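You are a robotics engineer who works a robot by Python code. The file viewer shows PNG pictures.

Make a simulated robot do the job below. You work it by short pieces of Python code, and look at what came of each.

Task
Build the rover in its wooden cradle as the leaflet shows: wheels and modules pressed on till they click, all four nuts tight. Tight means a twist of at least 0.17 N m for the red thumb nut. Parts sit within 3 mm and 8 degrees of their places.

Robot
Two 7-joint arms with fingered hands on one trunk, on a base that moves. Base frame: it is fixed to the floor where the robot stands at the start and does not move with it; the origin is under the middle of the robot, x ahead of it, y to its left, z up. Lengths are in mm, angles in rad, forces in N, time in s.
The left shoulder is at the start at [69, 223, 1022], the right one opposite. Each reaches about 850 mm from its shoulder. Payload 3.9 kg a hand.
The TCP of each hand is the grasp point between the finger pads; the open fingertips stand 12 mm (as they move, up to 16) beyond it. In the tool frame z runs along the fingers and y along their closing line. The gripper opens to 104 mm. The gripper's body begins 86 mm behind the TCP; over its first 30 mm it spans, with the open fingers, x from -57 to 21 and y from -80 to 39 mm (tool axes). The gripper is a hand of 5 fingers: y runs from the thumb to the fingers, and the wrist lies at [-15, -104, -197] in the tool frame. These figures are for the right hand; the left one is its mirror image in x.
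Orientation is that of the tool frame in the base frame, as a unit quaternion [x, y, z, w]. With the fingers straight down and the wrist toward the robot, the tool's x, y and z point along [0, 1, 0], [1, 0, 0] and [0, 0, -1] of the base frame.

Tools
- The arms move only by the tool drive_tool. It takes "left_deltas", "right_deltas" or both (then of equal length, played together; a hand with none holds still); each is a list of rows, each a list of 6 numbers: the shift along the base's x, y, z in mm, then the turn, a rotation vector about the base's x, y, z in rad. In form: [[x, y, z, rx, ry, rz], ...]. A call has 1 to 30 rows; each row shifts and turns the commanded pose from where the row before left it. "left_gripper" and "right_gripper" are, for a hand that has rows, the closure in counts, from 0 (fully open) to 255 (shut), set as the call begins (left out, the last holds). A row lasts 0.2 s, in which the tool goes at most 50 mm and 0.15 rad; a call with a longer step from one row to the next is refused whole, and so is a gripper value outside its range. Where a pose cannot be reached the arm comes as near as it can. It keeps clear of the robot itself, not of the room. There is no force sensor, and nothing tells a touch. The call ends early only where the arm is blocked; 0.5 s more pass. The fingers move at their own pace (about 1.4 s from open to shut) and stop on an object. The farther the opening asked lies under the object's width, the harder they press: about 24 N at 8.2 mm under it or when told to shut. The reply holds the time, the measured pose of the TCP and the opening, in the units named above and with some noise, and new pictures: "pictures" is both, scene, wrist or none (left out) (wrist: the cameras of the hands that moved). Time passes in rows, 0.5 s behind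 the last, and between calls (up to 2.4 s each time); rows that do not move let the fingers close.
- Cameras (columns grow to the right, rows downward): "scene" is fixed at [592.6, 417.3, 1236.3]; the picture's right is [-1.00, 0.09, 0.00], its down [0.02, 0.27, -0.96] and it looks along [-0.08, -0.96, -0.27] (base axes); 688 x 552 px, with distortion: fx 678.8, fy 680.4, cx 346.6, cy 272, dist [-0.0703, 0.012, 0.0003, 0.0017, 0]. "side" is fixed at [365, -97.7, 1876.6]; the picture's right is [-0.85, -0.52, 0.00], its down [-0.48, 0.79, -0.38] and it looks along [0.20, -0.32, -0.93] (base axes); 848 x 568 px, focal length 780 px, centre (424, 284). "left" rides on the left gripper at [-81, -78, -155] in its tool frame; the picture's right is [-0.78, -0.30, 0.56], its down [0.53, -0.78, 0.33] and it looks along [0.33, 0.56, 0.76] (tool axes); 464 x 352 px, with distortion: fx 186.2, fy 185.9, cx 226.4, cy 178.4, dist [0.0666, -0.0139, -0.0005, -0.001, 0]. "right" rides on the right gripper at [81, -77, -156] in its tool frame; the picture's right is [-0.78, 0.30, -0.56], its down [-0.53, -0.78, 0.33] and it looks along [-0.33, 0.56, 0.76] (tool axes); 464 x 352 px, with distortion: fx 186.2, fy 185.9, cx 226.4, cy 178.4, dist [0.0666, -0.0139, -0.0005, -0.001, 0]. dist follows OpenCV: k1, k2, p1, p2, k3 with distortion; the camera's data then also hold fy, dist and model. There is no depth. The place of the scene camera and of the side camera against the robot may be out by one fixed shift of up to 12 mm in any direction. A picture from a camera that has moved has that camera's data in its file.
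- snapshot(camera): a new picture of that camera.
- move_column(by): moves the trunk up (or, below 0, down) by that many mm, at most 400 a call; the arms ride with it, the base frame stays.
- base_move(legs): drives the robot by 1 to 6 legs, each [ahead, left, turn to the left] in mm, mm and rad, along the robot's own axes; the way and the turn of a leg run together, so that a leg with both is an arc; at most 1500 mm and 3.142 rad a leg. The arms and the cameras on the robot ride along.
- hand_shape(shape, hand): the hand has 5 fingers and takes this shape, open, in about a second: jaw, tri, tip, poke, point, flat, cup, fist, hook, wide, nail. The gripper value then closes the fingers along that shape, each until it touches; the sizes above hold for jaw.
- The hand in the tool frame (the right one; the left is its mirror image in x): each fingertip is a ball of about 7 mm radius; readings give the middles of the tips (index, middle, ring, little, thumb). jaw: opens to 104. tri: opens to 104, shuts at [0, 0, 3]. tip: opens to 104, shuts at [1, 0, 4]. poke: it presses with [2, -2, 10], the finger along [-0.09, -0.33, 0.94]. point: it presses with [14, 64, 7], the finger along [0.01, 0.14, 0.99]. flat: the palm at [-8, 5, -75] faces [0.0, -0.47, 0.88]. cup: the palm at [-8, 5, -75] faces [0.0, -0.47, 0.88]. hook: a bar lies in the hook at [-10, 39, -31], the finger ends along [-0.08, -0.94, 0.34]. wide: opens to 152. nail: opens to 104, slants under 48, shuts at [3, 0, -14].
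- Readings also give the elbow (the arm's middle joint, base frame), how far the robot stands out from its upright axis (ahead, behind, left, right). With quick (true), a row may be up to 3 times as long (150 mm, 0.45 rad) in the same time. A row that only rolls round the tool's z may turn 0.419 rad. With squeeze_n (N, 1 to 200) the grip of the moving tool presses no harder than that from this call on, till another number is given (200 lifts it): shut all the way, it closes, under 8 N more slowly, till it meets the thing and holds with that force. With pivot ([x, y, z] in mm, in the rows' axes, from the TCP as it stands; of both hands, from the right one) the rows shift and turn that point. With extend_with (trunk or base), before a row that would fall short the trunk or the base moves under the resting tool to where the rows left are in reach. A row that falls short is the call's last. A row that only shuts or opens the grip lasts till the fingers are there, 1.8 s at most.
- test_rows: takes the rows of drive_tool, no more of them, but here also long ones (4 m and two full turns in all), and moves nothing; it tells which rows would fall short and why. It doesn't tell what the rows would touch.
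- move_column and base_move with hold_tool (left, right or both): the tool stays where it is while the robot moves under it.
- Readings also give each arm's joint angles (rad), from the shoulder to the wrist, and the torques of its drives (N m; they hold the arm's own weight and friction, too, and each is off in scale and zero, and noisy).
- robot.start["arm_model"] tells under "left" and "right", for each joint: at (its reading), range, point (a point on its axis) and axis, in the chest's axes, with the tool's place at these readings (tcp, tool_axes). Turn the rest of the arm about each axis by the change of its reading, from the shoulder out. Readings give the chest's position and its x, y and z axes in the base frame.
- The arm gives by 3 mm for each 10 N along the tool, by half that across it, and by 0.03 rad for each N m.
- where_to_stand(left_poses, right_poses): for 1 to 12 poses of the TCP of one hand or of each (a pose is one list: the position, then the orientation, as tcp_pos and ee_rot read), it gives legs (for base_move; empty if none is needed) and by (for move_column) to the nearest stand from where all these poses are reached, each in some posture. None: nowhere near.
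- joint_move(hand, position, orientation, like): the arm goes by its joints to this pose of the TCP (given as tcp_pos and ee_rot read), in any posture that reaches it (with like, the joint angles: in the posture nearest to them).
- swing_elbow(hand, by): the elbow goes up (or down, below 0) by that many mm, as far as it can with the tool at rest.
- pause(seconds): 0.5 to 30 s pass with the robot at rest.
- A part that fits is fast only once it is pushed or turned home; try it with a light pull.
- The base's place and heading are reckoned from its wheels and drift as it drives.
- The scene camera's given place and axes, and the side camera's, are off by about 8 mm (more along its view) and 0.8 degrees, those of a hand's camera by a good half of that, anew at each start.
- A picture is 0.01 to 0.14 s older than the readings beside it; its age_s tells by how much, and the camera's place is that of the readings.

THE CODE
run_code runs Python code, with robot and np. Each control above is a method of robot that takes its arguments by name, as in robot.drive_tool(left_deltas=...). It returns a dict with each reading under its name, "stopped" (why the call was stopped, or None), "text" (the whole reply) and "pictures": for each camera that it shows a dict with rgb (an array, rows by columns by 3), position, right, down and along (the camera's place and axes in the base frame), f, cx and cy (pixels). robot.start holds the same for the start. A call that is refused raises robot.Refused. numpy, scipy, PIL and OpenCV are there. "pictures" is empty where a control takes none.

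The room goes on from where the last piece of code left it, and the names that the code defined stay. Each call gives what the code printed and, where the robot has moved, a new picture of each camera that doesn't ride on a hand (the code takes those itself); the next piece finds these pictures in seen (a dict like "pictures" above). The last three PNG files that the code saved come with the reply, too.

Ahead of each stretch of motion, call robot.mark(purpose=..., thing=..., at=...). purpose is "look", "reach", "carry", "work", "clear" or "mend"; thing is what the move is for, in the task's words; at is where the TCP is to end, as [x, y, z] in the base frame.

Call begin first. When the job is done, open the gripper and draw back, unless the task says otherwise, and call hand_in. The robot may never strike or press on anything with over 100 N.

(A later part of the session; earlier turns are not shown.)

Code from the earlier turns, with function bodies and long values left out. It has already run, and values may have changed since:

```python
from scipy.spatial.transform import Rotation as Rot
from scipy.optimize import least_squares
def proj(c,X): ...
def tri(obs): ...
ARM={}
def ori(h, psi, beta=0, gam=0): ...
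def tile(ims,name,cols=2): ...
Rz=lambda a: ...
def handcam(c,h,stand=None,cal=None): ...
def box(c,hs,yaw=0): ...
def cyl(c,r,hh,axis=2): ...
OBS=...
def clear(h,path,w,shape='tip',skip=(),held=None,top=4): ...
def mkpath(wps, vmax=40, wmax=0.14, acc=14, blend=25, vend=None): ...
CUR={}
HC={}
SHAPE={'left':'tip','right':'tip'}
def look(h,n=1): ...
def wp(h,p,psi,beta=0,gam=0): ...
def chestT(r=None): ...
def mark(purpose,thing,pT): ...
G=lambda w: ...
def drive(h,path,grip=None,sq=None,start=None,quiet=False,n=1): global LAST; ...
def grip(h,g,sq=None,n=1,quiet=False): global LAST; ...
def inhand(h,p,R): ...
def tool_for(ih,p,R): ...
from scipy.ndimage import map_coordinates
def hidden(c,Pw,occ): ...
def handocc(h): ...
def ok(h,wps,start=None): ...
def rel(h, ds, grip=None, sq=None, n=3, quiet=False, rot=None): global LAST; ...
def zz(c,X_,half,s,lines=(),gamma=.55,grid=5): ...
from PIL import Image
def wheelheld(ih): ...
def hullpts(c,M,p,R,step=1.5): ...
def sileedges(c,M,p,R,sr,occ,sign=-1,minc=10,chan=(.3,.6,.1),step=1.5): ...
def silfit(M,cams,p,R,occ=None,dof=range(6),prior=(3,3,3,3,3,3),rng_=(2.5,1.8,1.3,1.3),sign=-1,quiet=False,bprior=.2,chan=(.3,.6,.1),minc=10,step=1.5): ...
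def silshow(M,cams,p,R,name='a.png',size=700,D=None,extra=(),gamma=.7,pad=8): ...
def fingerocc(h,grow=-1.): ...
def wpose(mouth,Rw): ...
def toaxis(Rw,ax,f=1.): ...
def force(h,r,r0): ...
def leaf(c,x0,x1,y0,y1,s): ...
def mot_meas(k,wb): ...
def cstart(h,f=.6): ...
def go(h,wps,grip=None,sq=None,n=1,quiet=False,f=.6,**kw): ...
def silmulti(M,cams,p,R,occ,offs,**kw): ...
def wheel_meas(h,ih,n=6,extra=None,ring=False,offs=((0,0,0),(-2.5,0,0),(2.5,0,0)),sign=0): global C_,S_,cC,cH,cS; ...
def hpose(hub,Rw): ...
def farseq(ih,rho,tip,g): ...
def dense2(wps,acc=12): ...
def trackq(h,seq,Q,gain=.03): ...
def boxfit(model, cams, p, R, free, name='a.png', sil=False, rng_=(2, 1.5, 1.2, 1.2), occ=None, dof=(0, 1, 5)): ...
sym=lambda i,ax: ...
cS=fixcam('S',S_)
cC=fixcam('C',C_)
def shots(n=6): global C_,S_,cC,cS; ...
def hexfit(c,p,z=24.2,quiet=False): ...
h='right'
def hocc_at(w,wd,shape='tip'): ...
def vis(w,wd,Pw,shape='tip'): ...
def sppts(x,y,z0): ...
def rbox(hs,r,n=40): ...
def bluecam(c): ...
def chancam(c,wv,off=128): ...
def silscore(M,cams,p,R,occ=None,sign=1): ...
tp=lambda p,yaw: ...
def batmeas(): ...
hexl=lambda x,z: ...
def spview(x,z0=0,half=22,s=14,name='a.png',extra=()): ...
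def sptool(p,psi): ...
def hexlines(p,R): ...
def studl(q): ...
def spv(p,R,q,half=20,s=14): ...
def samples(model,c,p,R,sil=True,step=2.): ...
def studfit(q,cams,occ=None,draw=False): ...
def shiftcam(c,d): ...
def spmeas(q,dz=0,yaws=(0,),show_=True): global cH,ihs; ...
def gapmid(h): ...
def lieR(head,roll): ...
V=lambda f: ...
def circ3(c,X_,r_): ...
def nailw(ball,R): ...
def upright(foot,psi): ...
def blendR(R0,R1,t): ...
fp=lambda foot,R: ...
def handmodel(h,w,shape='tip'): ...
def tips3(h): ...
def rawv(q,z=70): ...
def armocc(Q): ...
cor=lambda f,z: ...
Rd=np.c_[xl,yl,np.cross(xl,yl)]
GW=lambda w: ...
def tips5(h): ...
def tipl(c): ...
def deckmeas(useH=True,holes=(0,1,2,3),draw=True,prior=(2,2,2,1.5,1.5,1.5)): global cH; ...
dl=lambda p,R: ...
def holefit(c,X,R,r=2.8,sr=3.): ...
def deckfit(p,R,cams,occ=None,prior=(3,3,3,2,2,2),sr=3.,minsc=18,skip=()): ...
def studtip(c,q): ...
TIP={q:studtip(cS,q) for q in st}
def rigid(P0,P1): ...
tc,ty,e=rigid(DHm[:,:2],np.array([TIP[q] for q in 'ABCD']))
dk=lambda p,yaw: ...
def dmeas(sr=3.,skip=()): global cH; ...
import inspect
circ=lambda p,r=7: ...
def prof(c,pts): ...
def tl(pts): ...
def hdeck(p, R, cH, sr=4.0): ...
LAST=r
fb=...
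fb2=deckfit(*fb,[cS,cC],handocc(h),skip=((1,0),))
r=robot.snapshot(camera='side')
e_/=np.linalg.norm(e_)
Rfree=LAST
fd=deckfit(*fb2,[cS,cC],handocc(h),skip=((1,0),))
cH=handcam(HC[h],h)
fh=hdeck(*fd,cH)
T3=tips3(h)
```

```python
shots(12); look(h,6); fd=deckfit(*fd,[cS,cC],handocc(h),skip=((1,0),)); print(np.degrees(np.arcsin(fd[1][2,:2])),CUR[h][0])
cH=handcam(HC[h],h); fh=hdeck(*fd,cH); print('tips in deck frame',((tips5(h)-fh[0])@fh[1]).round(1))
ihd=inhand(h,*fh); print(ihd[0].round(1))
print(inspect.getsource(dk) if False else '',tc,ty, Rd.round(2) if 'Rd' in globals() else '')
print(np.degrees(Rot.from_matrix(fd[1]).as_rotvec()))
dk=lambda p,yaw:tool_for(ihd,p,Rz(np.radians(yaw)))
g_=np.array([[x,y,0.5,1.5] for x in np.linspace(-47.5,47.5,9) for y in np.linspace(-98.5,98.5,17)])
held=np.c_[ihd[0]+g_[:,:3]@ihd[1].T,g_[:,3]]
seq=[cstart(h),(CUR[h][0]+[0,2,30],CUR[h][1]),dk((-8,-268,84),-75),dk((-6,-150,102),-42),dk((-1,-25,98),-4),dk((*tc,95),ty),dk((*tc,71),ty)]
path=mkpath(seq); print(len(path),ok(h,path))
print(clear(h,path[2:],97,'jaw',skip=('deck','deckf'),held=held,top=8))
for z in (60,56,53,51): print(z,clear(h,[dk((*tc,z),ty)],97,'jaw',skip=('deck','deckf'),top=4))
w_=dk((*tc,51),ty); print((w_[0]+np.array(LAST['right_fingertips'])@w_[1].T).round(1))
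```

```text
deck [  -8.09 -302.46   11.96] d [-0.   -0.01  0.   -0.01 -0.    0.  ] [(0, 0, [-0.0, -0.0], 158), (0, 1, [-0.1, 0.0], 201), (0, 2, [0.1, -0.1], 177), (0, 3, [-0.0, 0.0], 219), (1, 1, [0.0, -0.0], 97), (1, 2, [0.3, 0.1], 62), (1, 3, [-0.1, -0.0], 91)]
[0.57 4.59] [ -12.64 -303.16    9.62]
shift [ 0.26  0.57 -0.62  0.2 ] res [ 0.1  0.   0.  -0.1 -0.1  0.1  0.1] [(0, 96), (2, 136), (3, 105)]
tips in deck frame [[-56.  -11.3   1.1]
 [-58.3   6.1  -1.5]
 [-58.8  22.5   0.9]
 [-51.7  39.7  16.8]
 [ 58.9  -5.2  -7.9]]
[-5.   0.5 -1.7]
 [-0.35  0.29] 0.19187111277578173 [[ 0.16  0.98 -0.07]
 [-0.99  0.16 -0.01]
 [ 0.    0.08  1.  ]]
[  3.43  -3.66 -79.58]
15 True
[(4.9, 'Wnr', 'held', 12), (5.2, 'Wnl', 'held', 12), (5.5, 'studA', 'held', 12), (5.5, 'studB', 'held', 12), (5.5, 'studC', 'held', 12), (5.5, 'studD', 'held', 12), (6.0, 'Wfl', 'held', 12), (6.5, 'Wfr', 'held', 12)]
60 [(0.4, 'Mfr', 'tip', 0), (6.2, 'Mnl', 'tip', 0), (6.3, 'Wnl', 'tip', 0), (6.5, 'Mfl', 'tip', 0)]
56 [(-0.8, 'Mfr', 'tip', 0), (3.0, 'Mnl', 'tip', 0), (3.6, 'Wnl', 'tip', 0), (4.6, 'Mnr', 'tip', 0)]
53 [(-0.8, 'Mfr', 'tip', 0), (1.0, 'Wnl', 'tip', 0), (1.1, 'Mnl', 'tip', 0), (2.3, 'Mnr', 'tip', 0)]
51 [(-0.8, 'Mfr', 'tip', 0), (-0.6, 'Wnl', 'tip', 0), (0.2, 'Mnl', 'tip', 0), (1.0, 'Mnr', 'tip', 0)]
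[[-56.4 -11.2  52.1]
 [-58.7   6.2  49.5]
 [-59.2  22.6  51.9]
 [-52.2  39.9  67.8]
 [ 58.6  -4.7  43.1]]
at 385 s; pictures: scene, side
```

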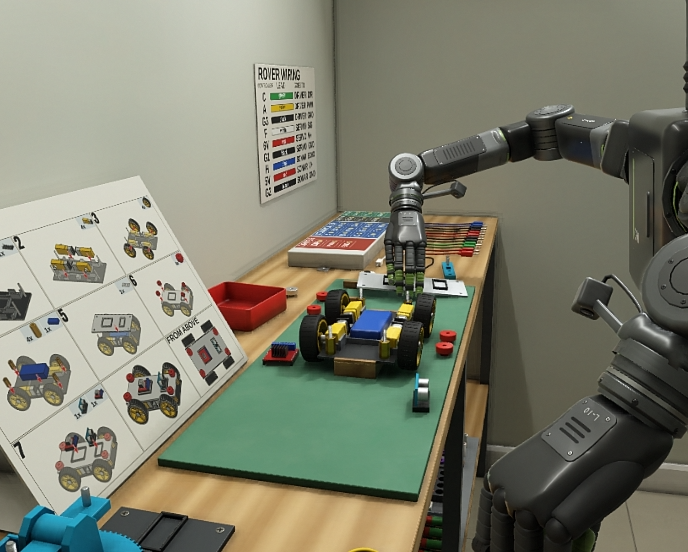

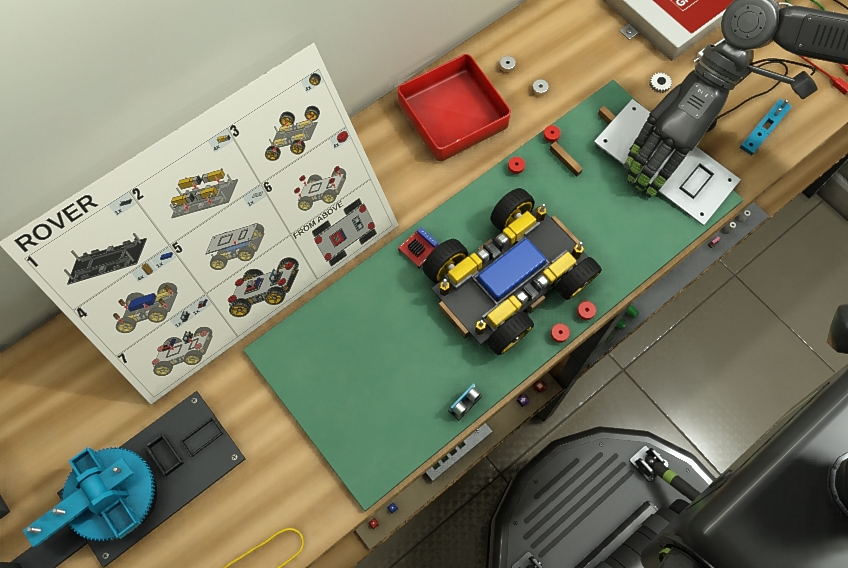

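```python
def edgefit(p,R,cams,occ=None,prior=(4,4,4,3,3,3),srs=(5,2.5),W=49.2,Lh=99.9,zt=2.,verbose=True):
    E=[((x,y,zt),(np.sign(x),0,0)) for x in (-W,W) for y in np.arange(-95,96,5.)]+[((x,y,zt),(0,np.sign(y),0)) for y in (-Lh,Lh) for x in np.arange(-44,45,4.)]
    X=np.array([e[0] for e in E]); N=np.array([e[1] for e in E]); p0,R0=p,R; x=np.zeros(6)
    upd=lambda x:(p0+x[:3],Rot.from_rotvec(np.radians(x[3:])).as_matrix()@R0)
    for sr in srs:
        pp,RR=upd(x); obs=[]
        for c in cams:
            im=c['rgb'].astype(float).min(2); Xw=pp+X@RR.T; uv=proj(c,Xw); T_=np.cross(N,[0,0,1.]); t=proj(c,Xw+T_@RR.T)-uv; t/=np.linalg.norm(t,axis=1)[:,None]
            n=np.c_[t[:,1],-t[:,0]]; n*=np.sign(((proj(c,Xw+N@RR.T)-uv)*n).sum(1))[:,None]
            s=np.arange(-sr-2,sr+2.01,.1); I=np.mean([map_coordinates(im,[uv[:,1:]+n[:,1:]*s+k*t[:,1:],uv[:,:1]+n[:,:1]*s+k*t[:,:1]],order=3,mode='nearest') for k in (-1,0,1)],0)
            g=(I[:,10:-20]-I[:,20:-10]); ss=s[15:-15]; j=g.argmax(1); ar=np.arange(len(j))
            k=(g[ar,j]>28)&(I[ar,j+3]>135)&(j>0)&(j<len(ss)-1)
            if occ is not None: k&=~hidden(c,Xw,occ)
            obs.append((c,k,n[k],uv[k]+n[k]*ss[j[k]][:,None]))
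        def res(x):
            pp,RR=upd(x); return np.concatenate([((proj(c,pp+X[k]@RR.T)-m)*n).sum(1)/.3 for c,k,n,m in obs]+[x/np.array(prior)])
        s_=least_squares(res,x,loss='cauchy'); x=s_.x
    pp,RR=upd(x); inl=int((np.abs(s_.fun[:-6])<1.5).sum())
    if verbose: print('edge',pp.round(2),'d',x.round(2),'n',[int(o[1].sum()) for o in obs],'inl',inl)
    return (pp,RR),inl
for d in ([0,0,0],[3,-3,2],[-3,3,-3]):
    f,_=edgefit(fd[0]+d,Rot.from_rotvec(np.radians([1,-1,1.])*np.sign(d[0])).as_matrix()@fd[1],[cS,cC],handocc(h)); print((f[0]-fd[0]).round(2),np.degrees(Rot.from_matrix(f[1]@fd[1].T).as_rotvec()).round(2))
shots(1); f,_=edgefit(*fd,[cS,cC],handocc(h)); print(np.degrees(np.arcsin(f[1][2,:2])))
```

```text
edge [  -8.05 -302.37   11.96] d [ 0.04  0.09 -0.    0.52 -0.18  0.19] n [90, 90] inl 175
[ 0.04  0.09 -0.  ] [ 0.52 -0.18  0.19]
edge [  -8.04 -302.41   11.95] d [-2.95  3.05 -2.02 -0.48  0.82 -0.81] n [90, 90] inl 175
[ 0.05  0.05 -0.02] [ 0.52 -0.18  0.19]
edge [  -8.03 -302.37   11.97] d [ 3.06 -2.92  3.01  1.52 -1.18  1.19] n [90, 91] inl 175
[0.06 0.08 0.01] [ 0.52 -0.18  0.19]
edge [  -8.04 -302.38   11.96] d [ 0.05  0.08 -0.    0.51 -0.17  0.18] n [90, 91] inl 176
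[0.1  4.84]
at 387 s; pictures: none, as the robot has not moved
```

```python
fd=f
mark('carry','deck',dk((*tc,55),ty)[0])
grip(h,GW(88),5); print(LAST['right_fingertips'])
ft=np.array(LAST['right_fingertips'])
shots(1); f1,_=edgefit(*fd,[cS,cC],handocc(h)); print('tilt',np.degrees(np.arcsin(f1[1][2,:2])).round(2))
if LAST['right_width']<99 and abs(np.degrees(np.arcsin(f1[1][2,0])))<2:
    ihd=inhand(h,fh[0]+(f1[0]-fd[0]),f1[1])
    seq=[cstart(h),(CUR[h][0]+[0,2,30],CUR[h][1]),dk((-8,-268,84),-75),dk((-6,-150,102),-42),dk((-1,-25,98),-4),dk((*tc,95),ty),dk((*tc,72.5),ty)]
    drive(h,mkpath(seq),start=seq[0])
    p_,R_=CUR[h][0]+CUR[h][1]@ihd[0],CUR[h][1]@ihd[1]; good=False
    for it in range(3):
        shots(1); f2,inl=edgefit(p_,R_,[cS,cC],handocc(h),srs=(6,3,2))
        rv=np.degrees(Rot.from_matrix(Rz(np.radians(ty))@f2[1].T).as_rotvec()); e=np.array(tc)-(f2[0]-f2[1][:,2])[:2]
        print('err',e.round(2),'rot',rv.round(2),'z',f2[0][2].round(1))
        if inl<70 or np.abs(rv).max()>6: break
        if np.linalg.norm(e)+abs(rv[2])*1.6<1.3 or it==2:
            good=np.linalg.norm(e)+abs(rv[2])*1.6<2.2; break
        dz=min(0,(69.5 if it==0 else 68)-f2[0][2])
        rel(h,[(*(e*.9),dz,*(rv*[1,1,.9]))],n=1); p_=np.r_[tc,f2[0][2]+dz]; R_=Rz(np.radians(ty))
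    if good:
        dz=56-f2[0][2]
        rel(h,[(*(e*.7),-2,0,0,rv[2]*.7),(0,0,-3.5),(0,0,-3.5),(0,0,dz+9)],n=1)
        shots(1); f2,inl=edgefit(np.r_[tc,56],Rz(np.radians(ty)),[cS,cC],handocc(h),srs=(7,3,2)); print(np.degrees(Rot.from_matrix(f2[1]).as_rotvec()).round(2))
    tile([zz(cS,f2[0],90,4.4,lines=dl(*f2),gamma=1,grid=0),zz(cC,f2[0],50,8,lines=dl(*f2),gamma=1,grid=0)],'a.png')
```

```text
right t 387.9 at [ -12.6 -303.4    9.6] err [ 0.   -2.79  1.16] [-0.38  0.06  0.01] w 91.3 idx [ 6.5 55.4  2.5] th [  0.2 -54.7   2.1] q [ 1.84  1.15 -2.01  1.56  2.41 -1.24 -1.61]
[[6.5, 55.4, 2.5], [-10.8, 55.2, 4.3], [-28.0, 55.0, 0.4], [-43.3, 50.2, -15.9], [0.2, -54.7, 2.1]]
edge [  -8.17 -302.46   12.02] d [-0.13 -0.08  0.06  0.02 -0.02 -0.35] n [89, 89] inl 174
tilt [0.08 4.87]
right t 391.4 at [ 3.3 -4.3 69.7] err [ 3.06  0.36 -1.37] [-0.02 -0.13  0.1 ] w 92.5 idx [ 6.5 55.4  2.5] th [  0.6 -55.3   2.5] q [ 1.76  0.   -1.83  0.94  2.35 -1.93 -2.15]
edge [ 0.57  1.3  71.32] d [-2.13  0.65  0.19 -0.64  0.81 -0.26] n [87, 48] inl 133
err [-0.9  -0.99] rot [ 0.66 -0.68  0.17] z 71.3
right t 392.2 at [-0.1 -5.3 69.2] err [ 0.5   0.29 -0.02] [-0.04  0.22 -0.05] w 92.7 idx [ 6.5 55.4  2.5] th [  0.6 -55.3   2.5] q [ 1.77  0.02 -1.83  0.97  2.35 -1.91 -2.15]
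edge [-1.48  0.78 70.19] d [-1.13  0.49  0.69  0.05  0.22 -0.06] n [89, 58] inl 143
err [ 1.14 -0.49] rot [-0.05 -0.22  0.06] z 70.2
right t 393.5 at [ 1.3 -6.3 66. ] err [ 0.84 -0.27 -1.1 ] [-0.    0.4  -0.15] w 93.5 idx [ 5.5 55.6  3.3] th [  0.6 -55.3   2.5] q [ 1.76  0.03 -1.83  0.97  2.34 -1.91 -2.15]
edge [-1.   -0.82 67.45] d [-0.65 -1.11 -0.55 -0.35  0.54  0.14] n [89, 56] inl 135
err [0.66 1.12] rot [ 0.35 -0.54 -0.14] z 67.4
right t 394.7 at [ 1.5 -4.2 56.4] err [0.6  1.02 0.74] [-0.05  0.44 -0.13] w 93.6 idx [ 6.4 54.9  3.2] th [  0.6 -55.3   2.5] q [ 1.76  0.02 -1.86  0.97  2.35 -1.89 -2.17]
edge [-0.58  0.09 56.66] d [-0.23 -0.2   0.66 -0.43  0.59 -0.14] n [85, 49] inl 128
[-0.43  0.59  0.05]
at 395 s; pictures: scene, side, a.png
```

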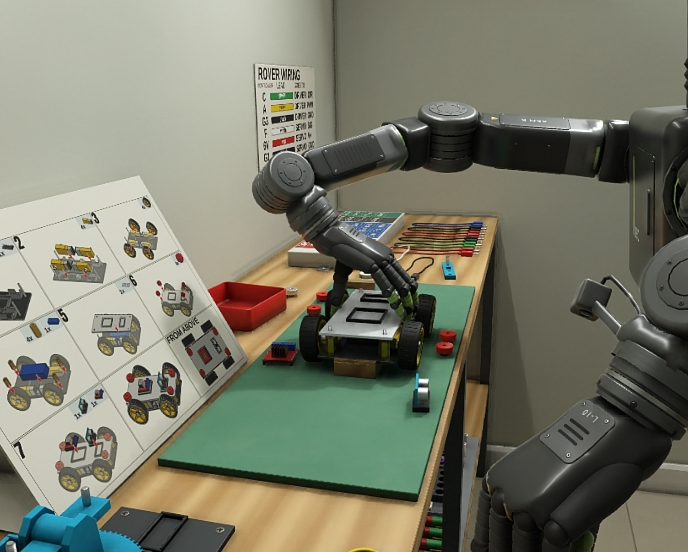

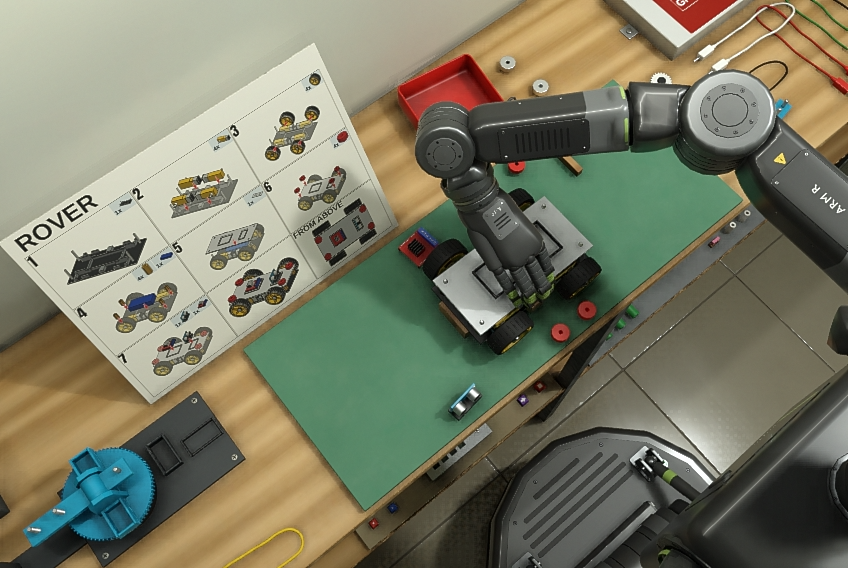

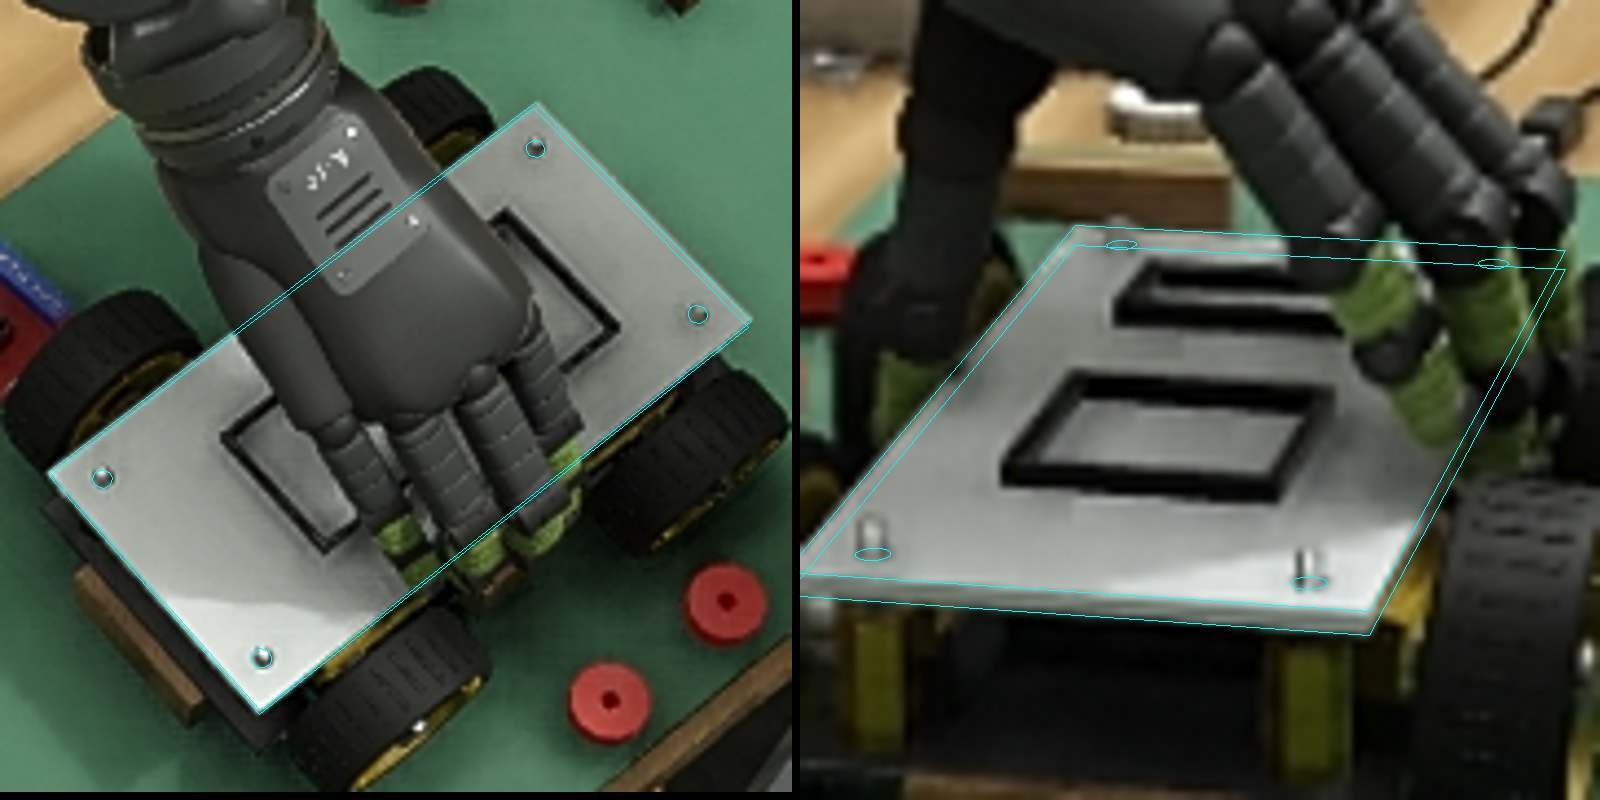

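```python
print(ARM[h]['rng'].round(2), OBS['n1'],OBS['Wfr'])
shots(8)
NP={'n1':(133.9,-202.4),'n2':(126.7,-124.9),'n3':(-105,-48.2),'n4':(-106,1.6)}
tile([zz(cC,np.r_[NP['n4'],8],16,25,gamma=.8,grid=0),zz(cS,np.r_[NP['n4'],8],16,25,gamma=.8,grid=0)],'a.png')
```

```text
[[-1.15  2.97]
 [-0.4   2.57]
 [-2.57  2.57]
 [ 0.03  2.51]
 [-2.86  2.86]
 [-2.01  2.01]
 [-3.    3.  ]] ('c', array([ 134.41, -201.62,    7.5 ]), 12.5, 8, 2) ('c', array([ 67.5, -63. ,  35.5]), 32.5, 13, 0)
at 395 s; pictures: a.png
```

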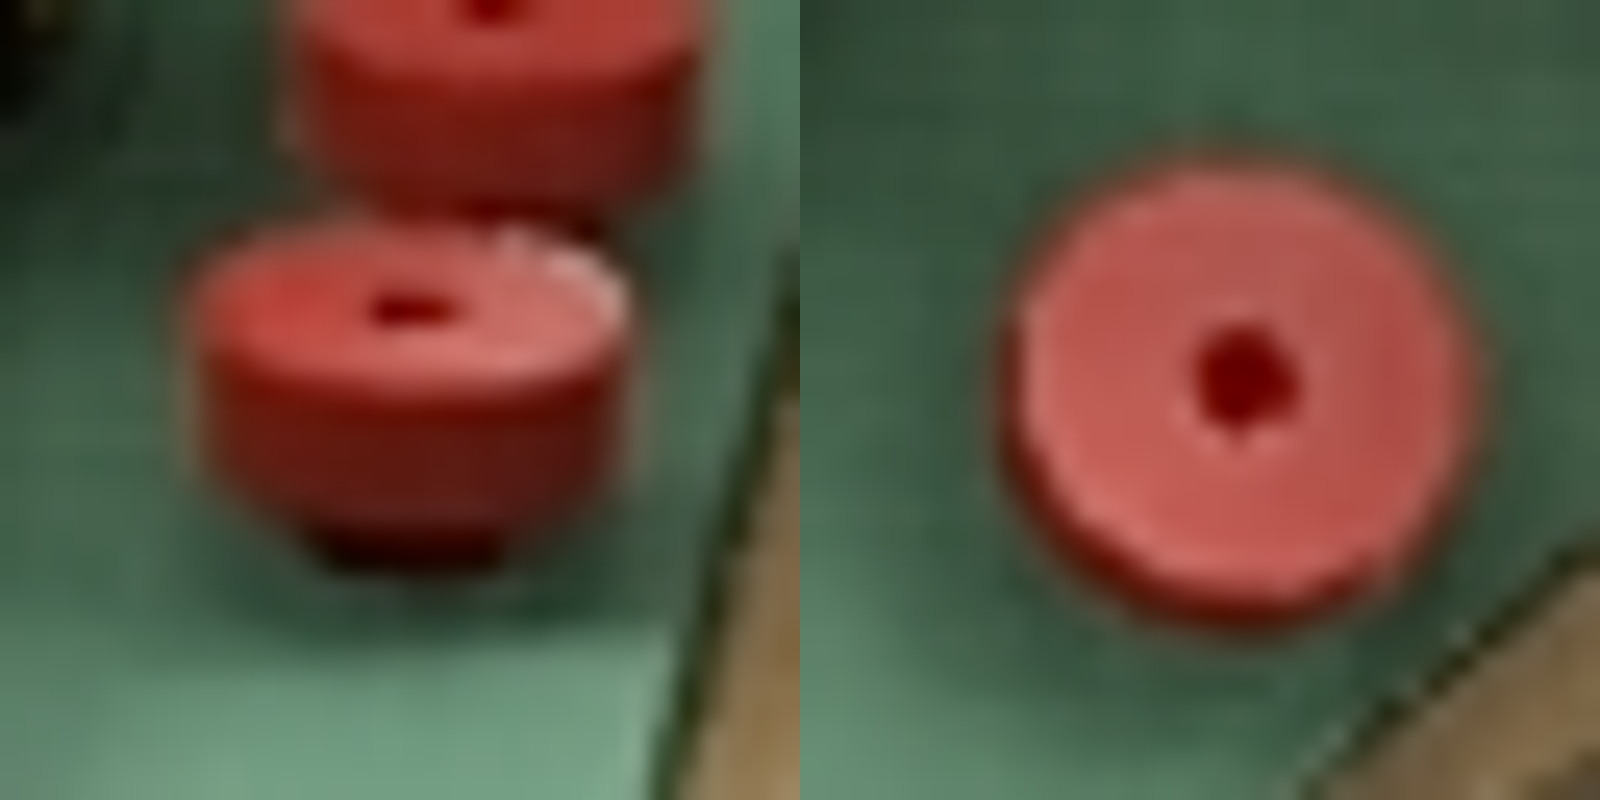

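```python
def nutM(r=12,hd=9.5):
    t=np.linspace(0,2*np.pi,48,endpoint=False); return np.array([[r*np.cos(a),r*np.sin(a),z] for z in (0,-hd) for a in t])
def nuthole(c,p,R=np.eye(3),sr=2.): return holefit(chancam(c,(1,1,1),0) if False else chancam(c,(.5,.5,.3),0),p,R,r=2.3,sr=sr)
NT={}
for k,xy in NP.items():
    p=np.r_[xy,15.3]; o=[(c,nuthole(c,p)) for c in (cS,cC)]
    X,res_=tri([(c,a[0]) for c,a in o]); print(k,'hole',X.round(2),res_,[int(a[1]) for c,a in o], 'hid',[bool(hidden(c,p[None],handocc(h))[0]) for c in (cS,cC)])
    NT[k]=X
for r_,hd_ in ((11.5,9.5),(12,9.5),(12.5,9.5),(12,8),(12,11),(12.5,8)):
    print(r_,hd_,end=' '); silfit(nutM(r_,hd_),[cS,cC],NT['n4'],np.eye(3),dof=(0,1,2),sign=1,chan=(1,-1,0),bprior=2)
silshow(nutM(),[cS,cC],NT['n4'],np.eye(3),'a.png')
Q=np.array(LAST['right_joint angles'])
for q in 'CADB':
    seq=[CUR[h]]+[wp(h,(*TIP[q],72),ps) for ps in np.arange(180,-121,-15)]
    Qs,mg=trackq(h,seq,Q); D2=dense2(seq); ps_=np.array([np.degrees(np.arctan2(w[1][1,1],w[1][0,1])) for w in D2])
    idx=[int(np.argmin([np.linalg.norm(w[0]-s[0])+100*np.linalg.norm(w[1]-s[1]) for w in D2])) for s in seq[1:]]
    print(q,[(int(ps),round(float(mg[i].min()),2),int(mg[i].argmin())) for ps,i in zip(np.arange(180,-121,-15),idx)])
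```

```text
n1 hole [ 135.14 -207.06   13.95] [[-0.4, -0.3], [0.4, 0.1]] [14, 76] hid [False, False]
n2 hole [ 126.74 -124.6    15.07] [[-0.1, -0.0], [0.1, 0.0]] [89, 81] hid [False, False]
n3 hole [-104.76  -48.31   15.07] [[-0.0, -0.0], [0.0, 0.0]] [60, 48] hid [False, False]
n4 hole [-105.89    1.75   15.1 ] [[-0.1, -0.1], [0.1, 0.0]] [93, 81] hid [False, False]
11.5 9.5 sil [-105.67    0.67   14.77] shift [ 0.22 -1.08 -0.33] axis [0. 0. 1.] n [38, 34] med 0.46 bias [0.13 0.12]
12 9.5 sil [-105.7     0.77   14.77] shift [ 0.2  -0.98 -0.33] axis [0. 0. 1.] n [40, 35] med 0.42 bias [-0.13 -0.05]
12.5 9.5 sil [-105.71    0.83   14.79] shift [ 0.18 -0.92 -0.31] axis [0. 0. 1.] n [41, 36] med 0.33 bias [-0.38 -0.23]
12 8 sil [-105.71    0.79   14.26] shift [ 0.18 -0.96 -0.84] axis [0. 0. 1.] n [39, 33] med 0.37 bias [-0.03  0.17]
12 11 sil [-105.59    0.7    15.16] shift [ 0.31 -1.06  0.06] axis [0. 0. 1.] n [40, 36] med 0.51 bias [-0.24 -0.23]
12.5 8 sil [-105.69    0.89   14.28] shift [ 0.2  -0.87 -0.82] axis [0. 0. 1.] n [41, 34] med 0.3 bias [-0.29 -0.01]
C [(180, 0.19, 5), (165, 0.26, 5), (150, 0.35, 5), (135, 0.46, 5), (120, 0.57, 5), (105, 0.7, 5), (90, 0.82, 5), (75, 0.74, 3), (60, 0.63, 3), (45, 0.54, 3), (30, 0.47, 3), (15, 0.44, 3), (0, 0.44, 3), (-15, 0.35, 5), (-30, 0.28, 5), (-45, 0.24, 5), (-60, 0.23, 5), (-75, 0.25, 5), (-90, 0.23, 6), (-105, 0.12, 6), (-120, 0.03, 6)]
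A [(180, 0.0, 1), (165, 0.16, 1), (150, 0.31, 1), (135, 0.44, 1), (120, 0.55, 1), (105, 0.63, 1), (90, 0.69, 1), (75, 0.73, 1), (60, 0.73, 1), (45, 0.71, 1), (30, 0.66, 1), (15, 0.56, 5), (0, 0.46, 5), (-15, 0.4, 5), (-30, 0.32, 1), (-45, 0.23, 1), (-60, 0.15, 1), (-75, 0.08, 1), (-90, 0.02, 1), (-105, 0.0, 1), (-120, 0.0, 1)]
D [(180, 0.3, 5), (165, 0.37, 5), (150, 0.46, 5), (135, 0.56, 5), (120, 0.67, 5), (105, 0.66, 3), (90, 0.55, 3), (75, 0.44, 3), (60, 0.34, 3), (45, 0.26, 3), (30, 0.2, 3), (15, 0.18, 3), (0, 0.18, 3), (-15, 0.23, 3), (-30, 0.21, 5), (-45, 0.2, 5), (-60, 0.24, 5), (-75, 0.14, 6), (-90, 0.02, 6), (-105, 0.0, 6), (-120, 0.0, 6)]
B [(180, 0.26, 5), (165, 0.37, 5), (150, 0.49, 5), (135, 0.58, 1), (120, 0.66, 1), (105, 0.72, 1), (90, 0.75, 3), (75, 0.64, 3), (60, 0.56, 3), (45, 0.51, 3), (30, 0.5, 3), (15, 0.48, 5), (0, 0.41, 5), (-15, 0.38, 5), (-30, 0.29, 1), (-45, 0.21, 1), (-60, 0.15, 1), (-75, 0.11, 1), (-90, 0.05, 6), (-105, 0.0, 1), (-120, 0.0, 1)]
at 395 s; pictures: a.png
```

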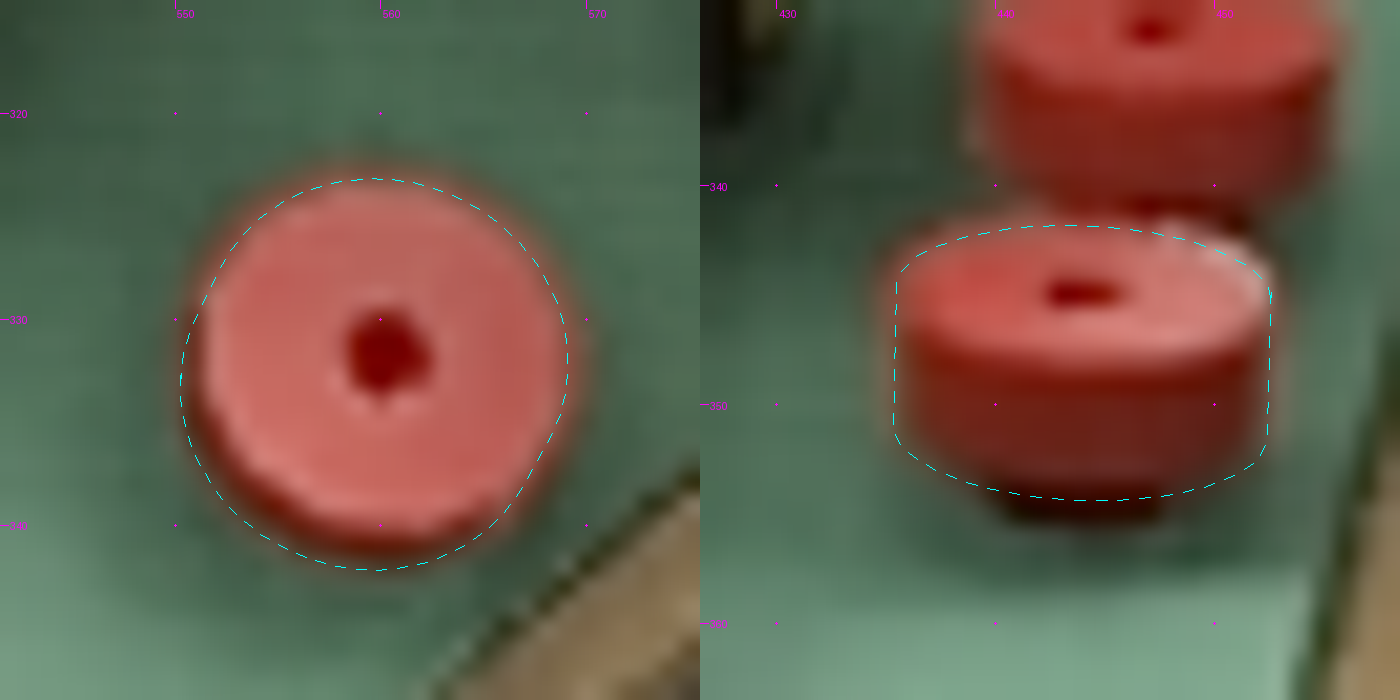

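```python
NT['n1']=np.array([133.9,-202.2,15.1])
for k in NT: OBS[k]=cyl((*NT[k][:2],7.5),12.2,7.6)
for k in ['sp1','sp2','sp3','sp4']: print(k,OBS[k][1].round(0),end=' ')
OBS['deck']=box((*tc,51.2),(49,100,2),ty); OBS['deckf']=box((tc[0],tc[1]-5,55.5),(27,60,2.5),ty)
def nutpose(top,psi,dz=0,beta=0):
    R=ori(h,psi,beta); return np.array(top,float)+[0,0,dz-.3]-R@[-.2,1.3,0],R
rel(h,[(0,-.3,-2.8),(0,0,-2)],n=1)
mark('clear','deck',CUR[h][0]+[0,0,38])
grip(h,GW(107),20)
via=nutpose(NT['n2'],165,72)
seq=[cstart(h),(CUR[h][0]+[0,0,44],CUR[h][1]),(np.r_[via[0][:2]*.6,98],blendR(CUR[h][1],via[1],.6) if False else ori(h,170)),via]
path=mkpath(seq); print(len(path),clear(h,path[1:],107,'jaw',top=4))
if LAST['right_width']>101 and ok(h,path):
    mark('reach','red thumb nut',nutpose(NT['n2'],165)[0])
    drive(h,path,start=seq[0],n=2)
    shots(10); f3,_=edgefit(np.r_[tc,51.2],Rz(np.radians(ty)),[cS,cC],handocc(h)); print(np.degrees(Rot.from_matrix(f3[1]).as_rotvec()).round(2))
    tile([zz(cS,f3[0],90,4.4,lines=dl(*f3),gamma=1,grid=0),zz(cC,f3[0],56,7,gamma=.8,grid=0)],'a.png')
```

```text
sp1 [ 37. -87.  37.] sp2 [36. 89. 37.] sp3 [-38.  88.  37.] sp4 [-37. -88.  37.] right t 395.4 at [ 1.3 -5.6 50.5] err [ 0.41  0.   -0.36] [-0.01  0.46 -0.01] w 91.6 idx [ 6.4 54.9  3.2] th [ -0.3 -53.2   2.1] q [ 1.75  0.02 -1.86  0.96  2.34 -1.89 -2.17]
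right t 396.8 at [ 1.2 -5.4 50.9] err [0.31 0.14 0.09] [-0.01  0.43  0.  ] w 106.4 idx [ 6.6 60.9  2.1] th [ -0.1 -62.2   0.8] q [ 1.75  0.02 -1.86  0.96  2.34 -1.89 -2.17]
9 [(15.0, 'Wfr', 'tip', 6), (19.6, 'studC', 'tip', 4), (21.4, 'deck', 'tip', 0), (25.9, 'Wnl', 'tip', 0)]
right hand would fall short: row 8, 9 (row 8: joint 3, 5, 6 at its end (1 is at the shoulder); short by 14.0 mm and 0.017 rad; no clear posture reaches the last pose from here; it does with the base 100.0 mm ahead and 0.0 to the left; it does with the tool turned by [-0.297, -0.436, 0.0] rad about t
at 397 s; pictures: scene, side
```

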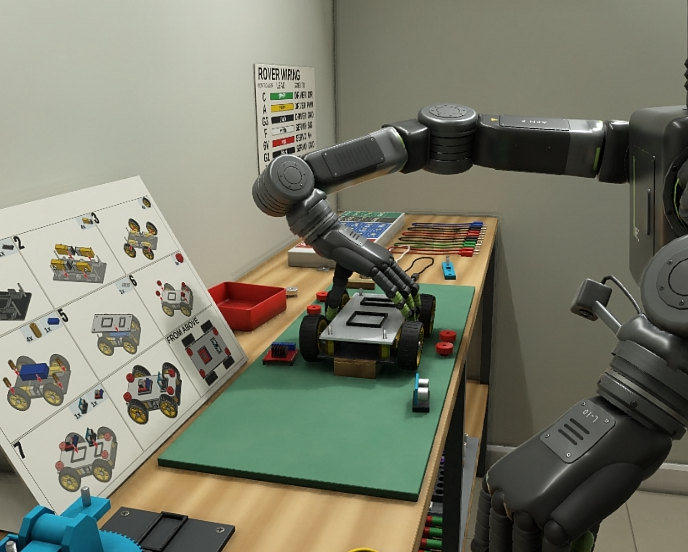

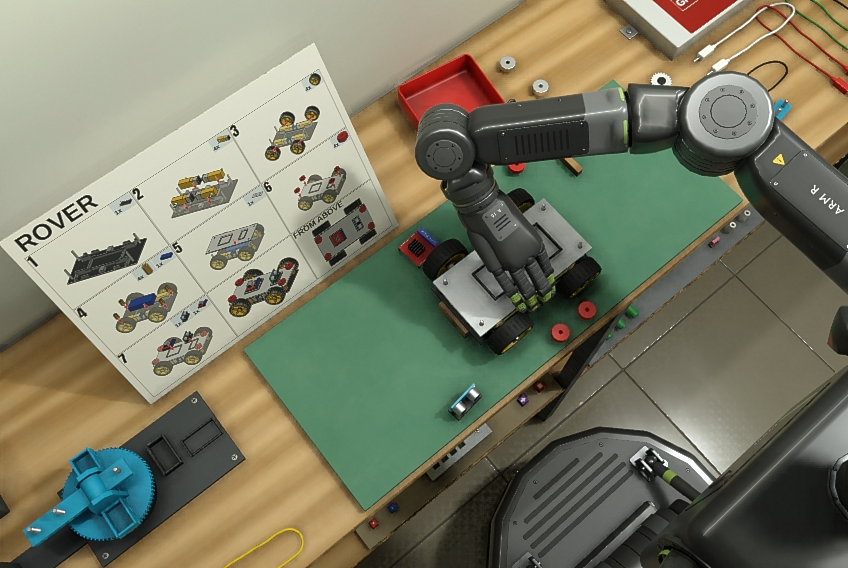

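```python
shots(10); f3,_=edgefit(np.r_[tc,51.2],Rz(np.radians(ty)),[cS,cC],handocc(h)); print(np.degrees(Rot.from_matrix(f3[1]).as_rotvec()).round(2))
Q=np.array(LAST['right_joint angles']); cP=chestT()
def nutopts(k,psis,Q,pre):
    for ps in psis:
        seq=pre+[nutpose(NT[k],ps,72),nutpose(NT[k],ps)]
        Qs,mg=trackq(h,seq,Q); w=seq[-1]
        ao=armocc(Qs[-1]); Pn=NT[k]+nutM()
        print(k,ps,'marg',mg[-25:].min().round(2),mg[-25:].min(0).argmin(),clear(h,[w],31,'tri',skip=(k,'mat','table'),top=2),vis(nutpose(NT[k],ps,13),31,Pn,'tri'),[int(100*(~hidden(c,Pn,ao)).mean()) for c in (cS,cC)])
pre=[CUR[h],(CUR[h][0]+[0,0,44],CUR[h][1])]
nutopts('n2',(150,135,120,105,90,60),Q,pre)
def placeopts(q,psis,Q,pre):
    for ps in psis:
        top=np.r_[TIP[q],64.2+15+4]; w=nutpose(top,ps); Qs,mg=trackq(h,pre+[w],Q); o=np.vstack([hocc_at(w,20,'tri'),armocc(Qs[-1])])
        print(q,ps,'marg',mg[-1].min().round(2),'sil',[int(100*(~hidden(c,top+nutM(),o)).mean()) for c in (cS,cC)],'hole',[not hidden(c,top[None],o)[0] for c in (cS,cC)],'tip',[not hidden(c,np.r_[TIP[q],63][None],o)[0] for c in (cS,cC)])
placeopts('C',(180,165,150,135,120,105,90,60,30,0),Q,pre)
```

```text
edge [-0.67  0.1  50.81] d [-0.32 -0.19 -0.39 -0.44  0.43 -0.19] n [74, 39] inl 112
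[-0.44  0.43 -0.  ]
n2 150 marg 0.0 5 [(3.0, 'Wfr', 'fin', 0), (18.2, 'tray', 'fin', 0)] [0, 70] [100, 100]
n2 135 marg 0.13 5 [(11.2, 'Wfr', 'fin', 0), (22.5, 'tray', 'fin', 0)] [5, 63] [100, 100]
n2 120 marg 0.18 5 [(17.1, 'Wfr', 'fin', 0), (28.4, 'tray', 'fin', 0)] [1, 48] [100, 100]
n2 105 marg 0.27 5 [(22.1, 'Wfr', 'fin', 0), (25.9, 'bar1', 'tip', 0)] [32, 54] [100, 100]
n2 90 marg 0.37 5 [(21.9, 'bar1', 'tip', 0), (28.3, 'tray', 'curl', 0)] [51, 62] [100, 100]
n2 60 marg 0.62 5 [(19.8, 'tray', 'curl', 0), (23.7, 'bar1', 'tip', 0)] [88, 80] [100, 100]
C 180 marg 0.18 sil [0, 69] hole [False, True] tip [False, True]
C 165 marg 0.24 sil [0, 62] hole [False, True] tip [False, True]
C 150 marg 0.34 sil [0, 51] hole [False, True] tip [True, True]
C 135 marg 0.45 sil [0, 36] hole [False, False] tip [False, True]
C 120 marg 0.57 sil [1, 13] hole [False, False] tip [False, True]
C 105 marg 0.7 sil [19, 3] hole [False, False] tip [False, True]
C 90 marg 0.82 sil [36, 8] hole [False, False] tip [False, True]
C 60 marg 0.63 sil [68, 47] hole [True, False] tip [True, True]
C 30 marg 0.47 sil [78, 66] hole [True, True] tip [True, True]
C 0 marg 0.0 sil [68, 72] hole [True, True] tip [True, True]
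at 397 s; pictures: none, as the robot has not moved
```

```python
via=nutpose(NT['n2'],66,72)
seq=[cstart(h),(CUR[h][0]+[0,0,46],CUR[h][1]),(np.r_[via[0][:2]*.6,102],ori(h,115)),via]
path=mkpath(seq,wmax=.145); print(len(path),clear(h,path[1:],107,'jaw',top=3),clear(h,[via],104,'tri',top=2))
if ok(h,path):
    mark('reach','red thumb nut',nutpose(NT['n2'],60)[0])
    drive(h,path,start=seq[0],n=1)
    r=robot.hand_shape(shape='tri',hand=h); SHAPE[h]='tri'; LAST=r
    seq=[cstart(h),nutpose(NT['n2'],60,13)]; path=mkpath(seq,vmax=18,acc=8)
    print(len(path),clear(h,path[:2],90,'tri',top=2),clear(h,path[2:],70,'tri',top=2))
    drive(h,path,grip=G(32),sq=20,start=seq[0],n=6)
    shots(10); cH=handcam(HC[h],h); print(LAST['right_fingertips'])
    nl=lambda p,R=np.eye(3):[p+np.vstack([nutM(12,9)[i*48:(i+1)*48],nutM(12,9)[i*48]])@R.T for i in (0,1)]
    X=NT['n2']+[0,0,6]
    tile([zz(cS,X,26,15,lines=tipl(cS)+nl(NT['n2']),gamma=.7,grid=0),zz(cC,X,26,15,lines=tipl(cC)+nl(NT['n2']),gamma=.7,grid=0),zz(cH,X,39,10,lines=tipl(cH)+nl(NT['n2']),gamma=.7,grid=0)],'a.png')
```

```text
18 [(19.4, 'Wfr', 'tip', 3), (24.2, 'deck', 'tip', 0), (28.1, 'Wnl', 'tip', 0)] [(50.1, 'tray', 'tip', 0), (57.4, 'Wfr', 'tip', 0)]
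right t 400.9 at [ 125.3 -127.9   87.4] err [-0.76 -2.24  0.63] [-0.32 -0.03 -0.07] w 106.4 idx [ 6.6 60.9  2.1] th [ -0.1 -62.2   0.8] q [ 1.98  0.66 -2.03  1.44  2.24 -0.81 -0.64]
6 [(35.5, 'tray', 'tip', 1), (41.1, 'bar1', 'tip', 1)] [(12.2, 'bar1', 'tip', 3), (17.1, 'mat', 'tip', 3)]
right t 403.5 at [ 125.3 -127.6   28.4] err [-0.56 -2.02  0.58] [ 0.02 -0.16  0.  ] w 31.7 idx [ 9.3 21.8  4.2] th [  1.1 -19.1   1.3] q [ 1.93  0.65 -2.12  1.48  2.15 -0.62 -0.52]
[[9.3, 21.8, 4.2], [-9.0, 22.2, 3.9], [-24.8, -6.7, -56.1], [-36.1, -8.1, -61.7], [1.1, -19.1, 1.3]]
at 404 s; pictures: scene, side, a.png
```

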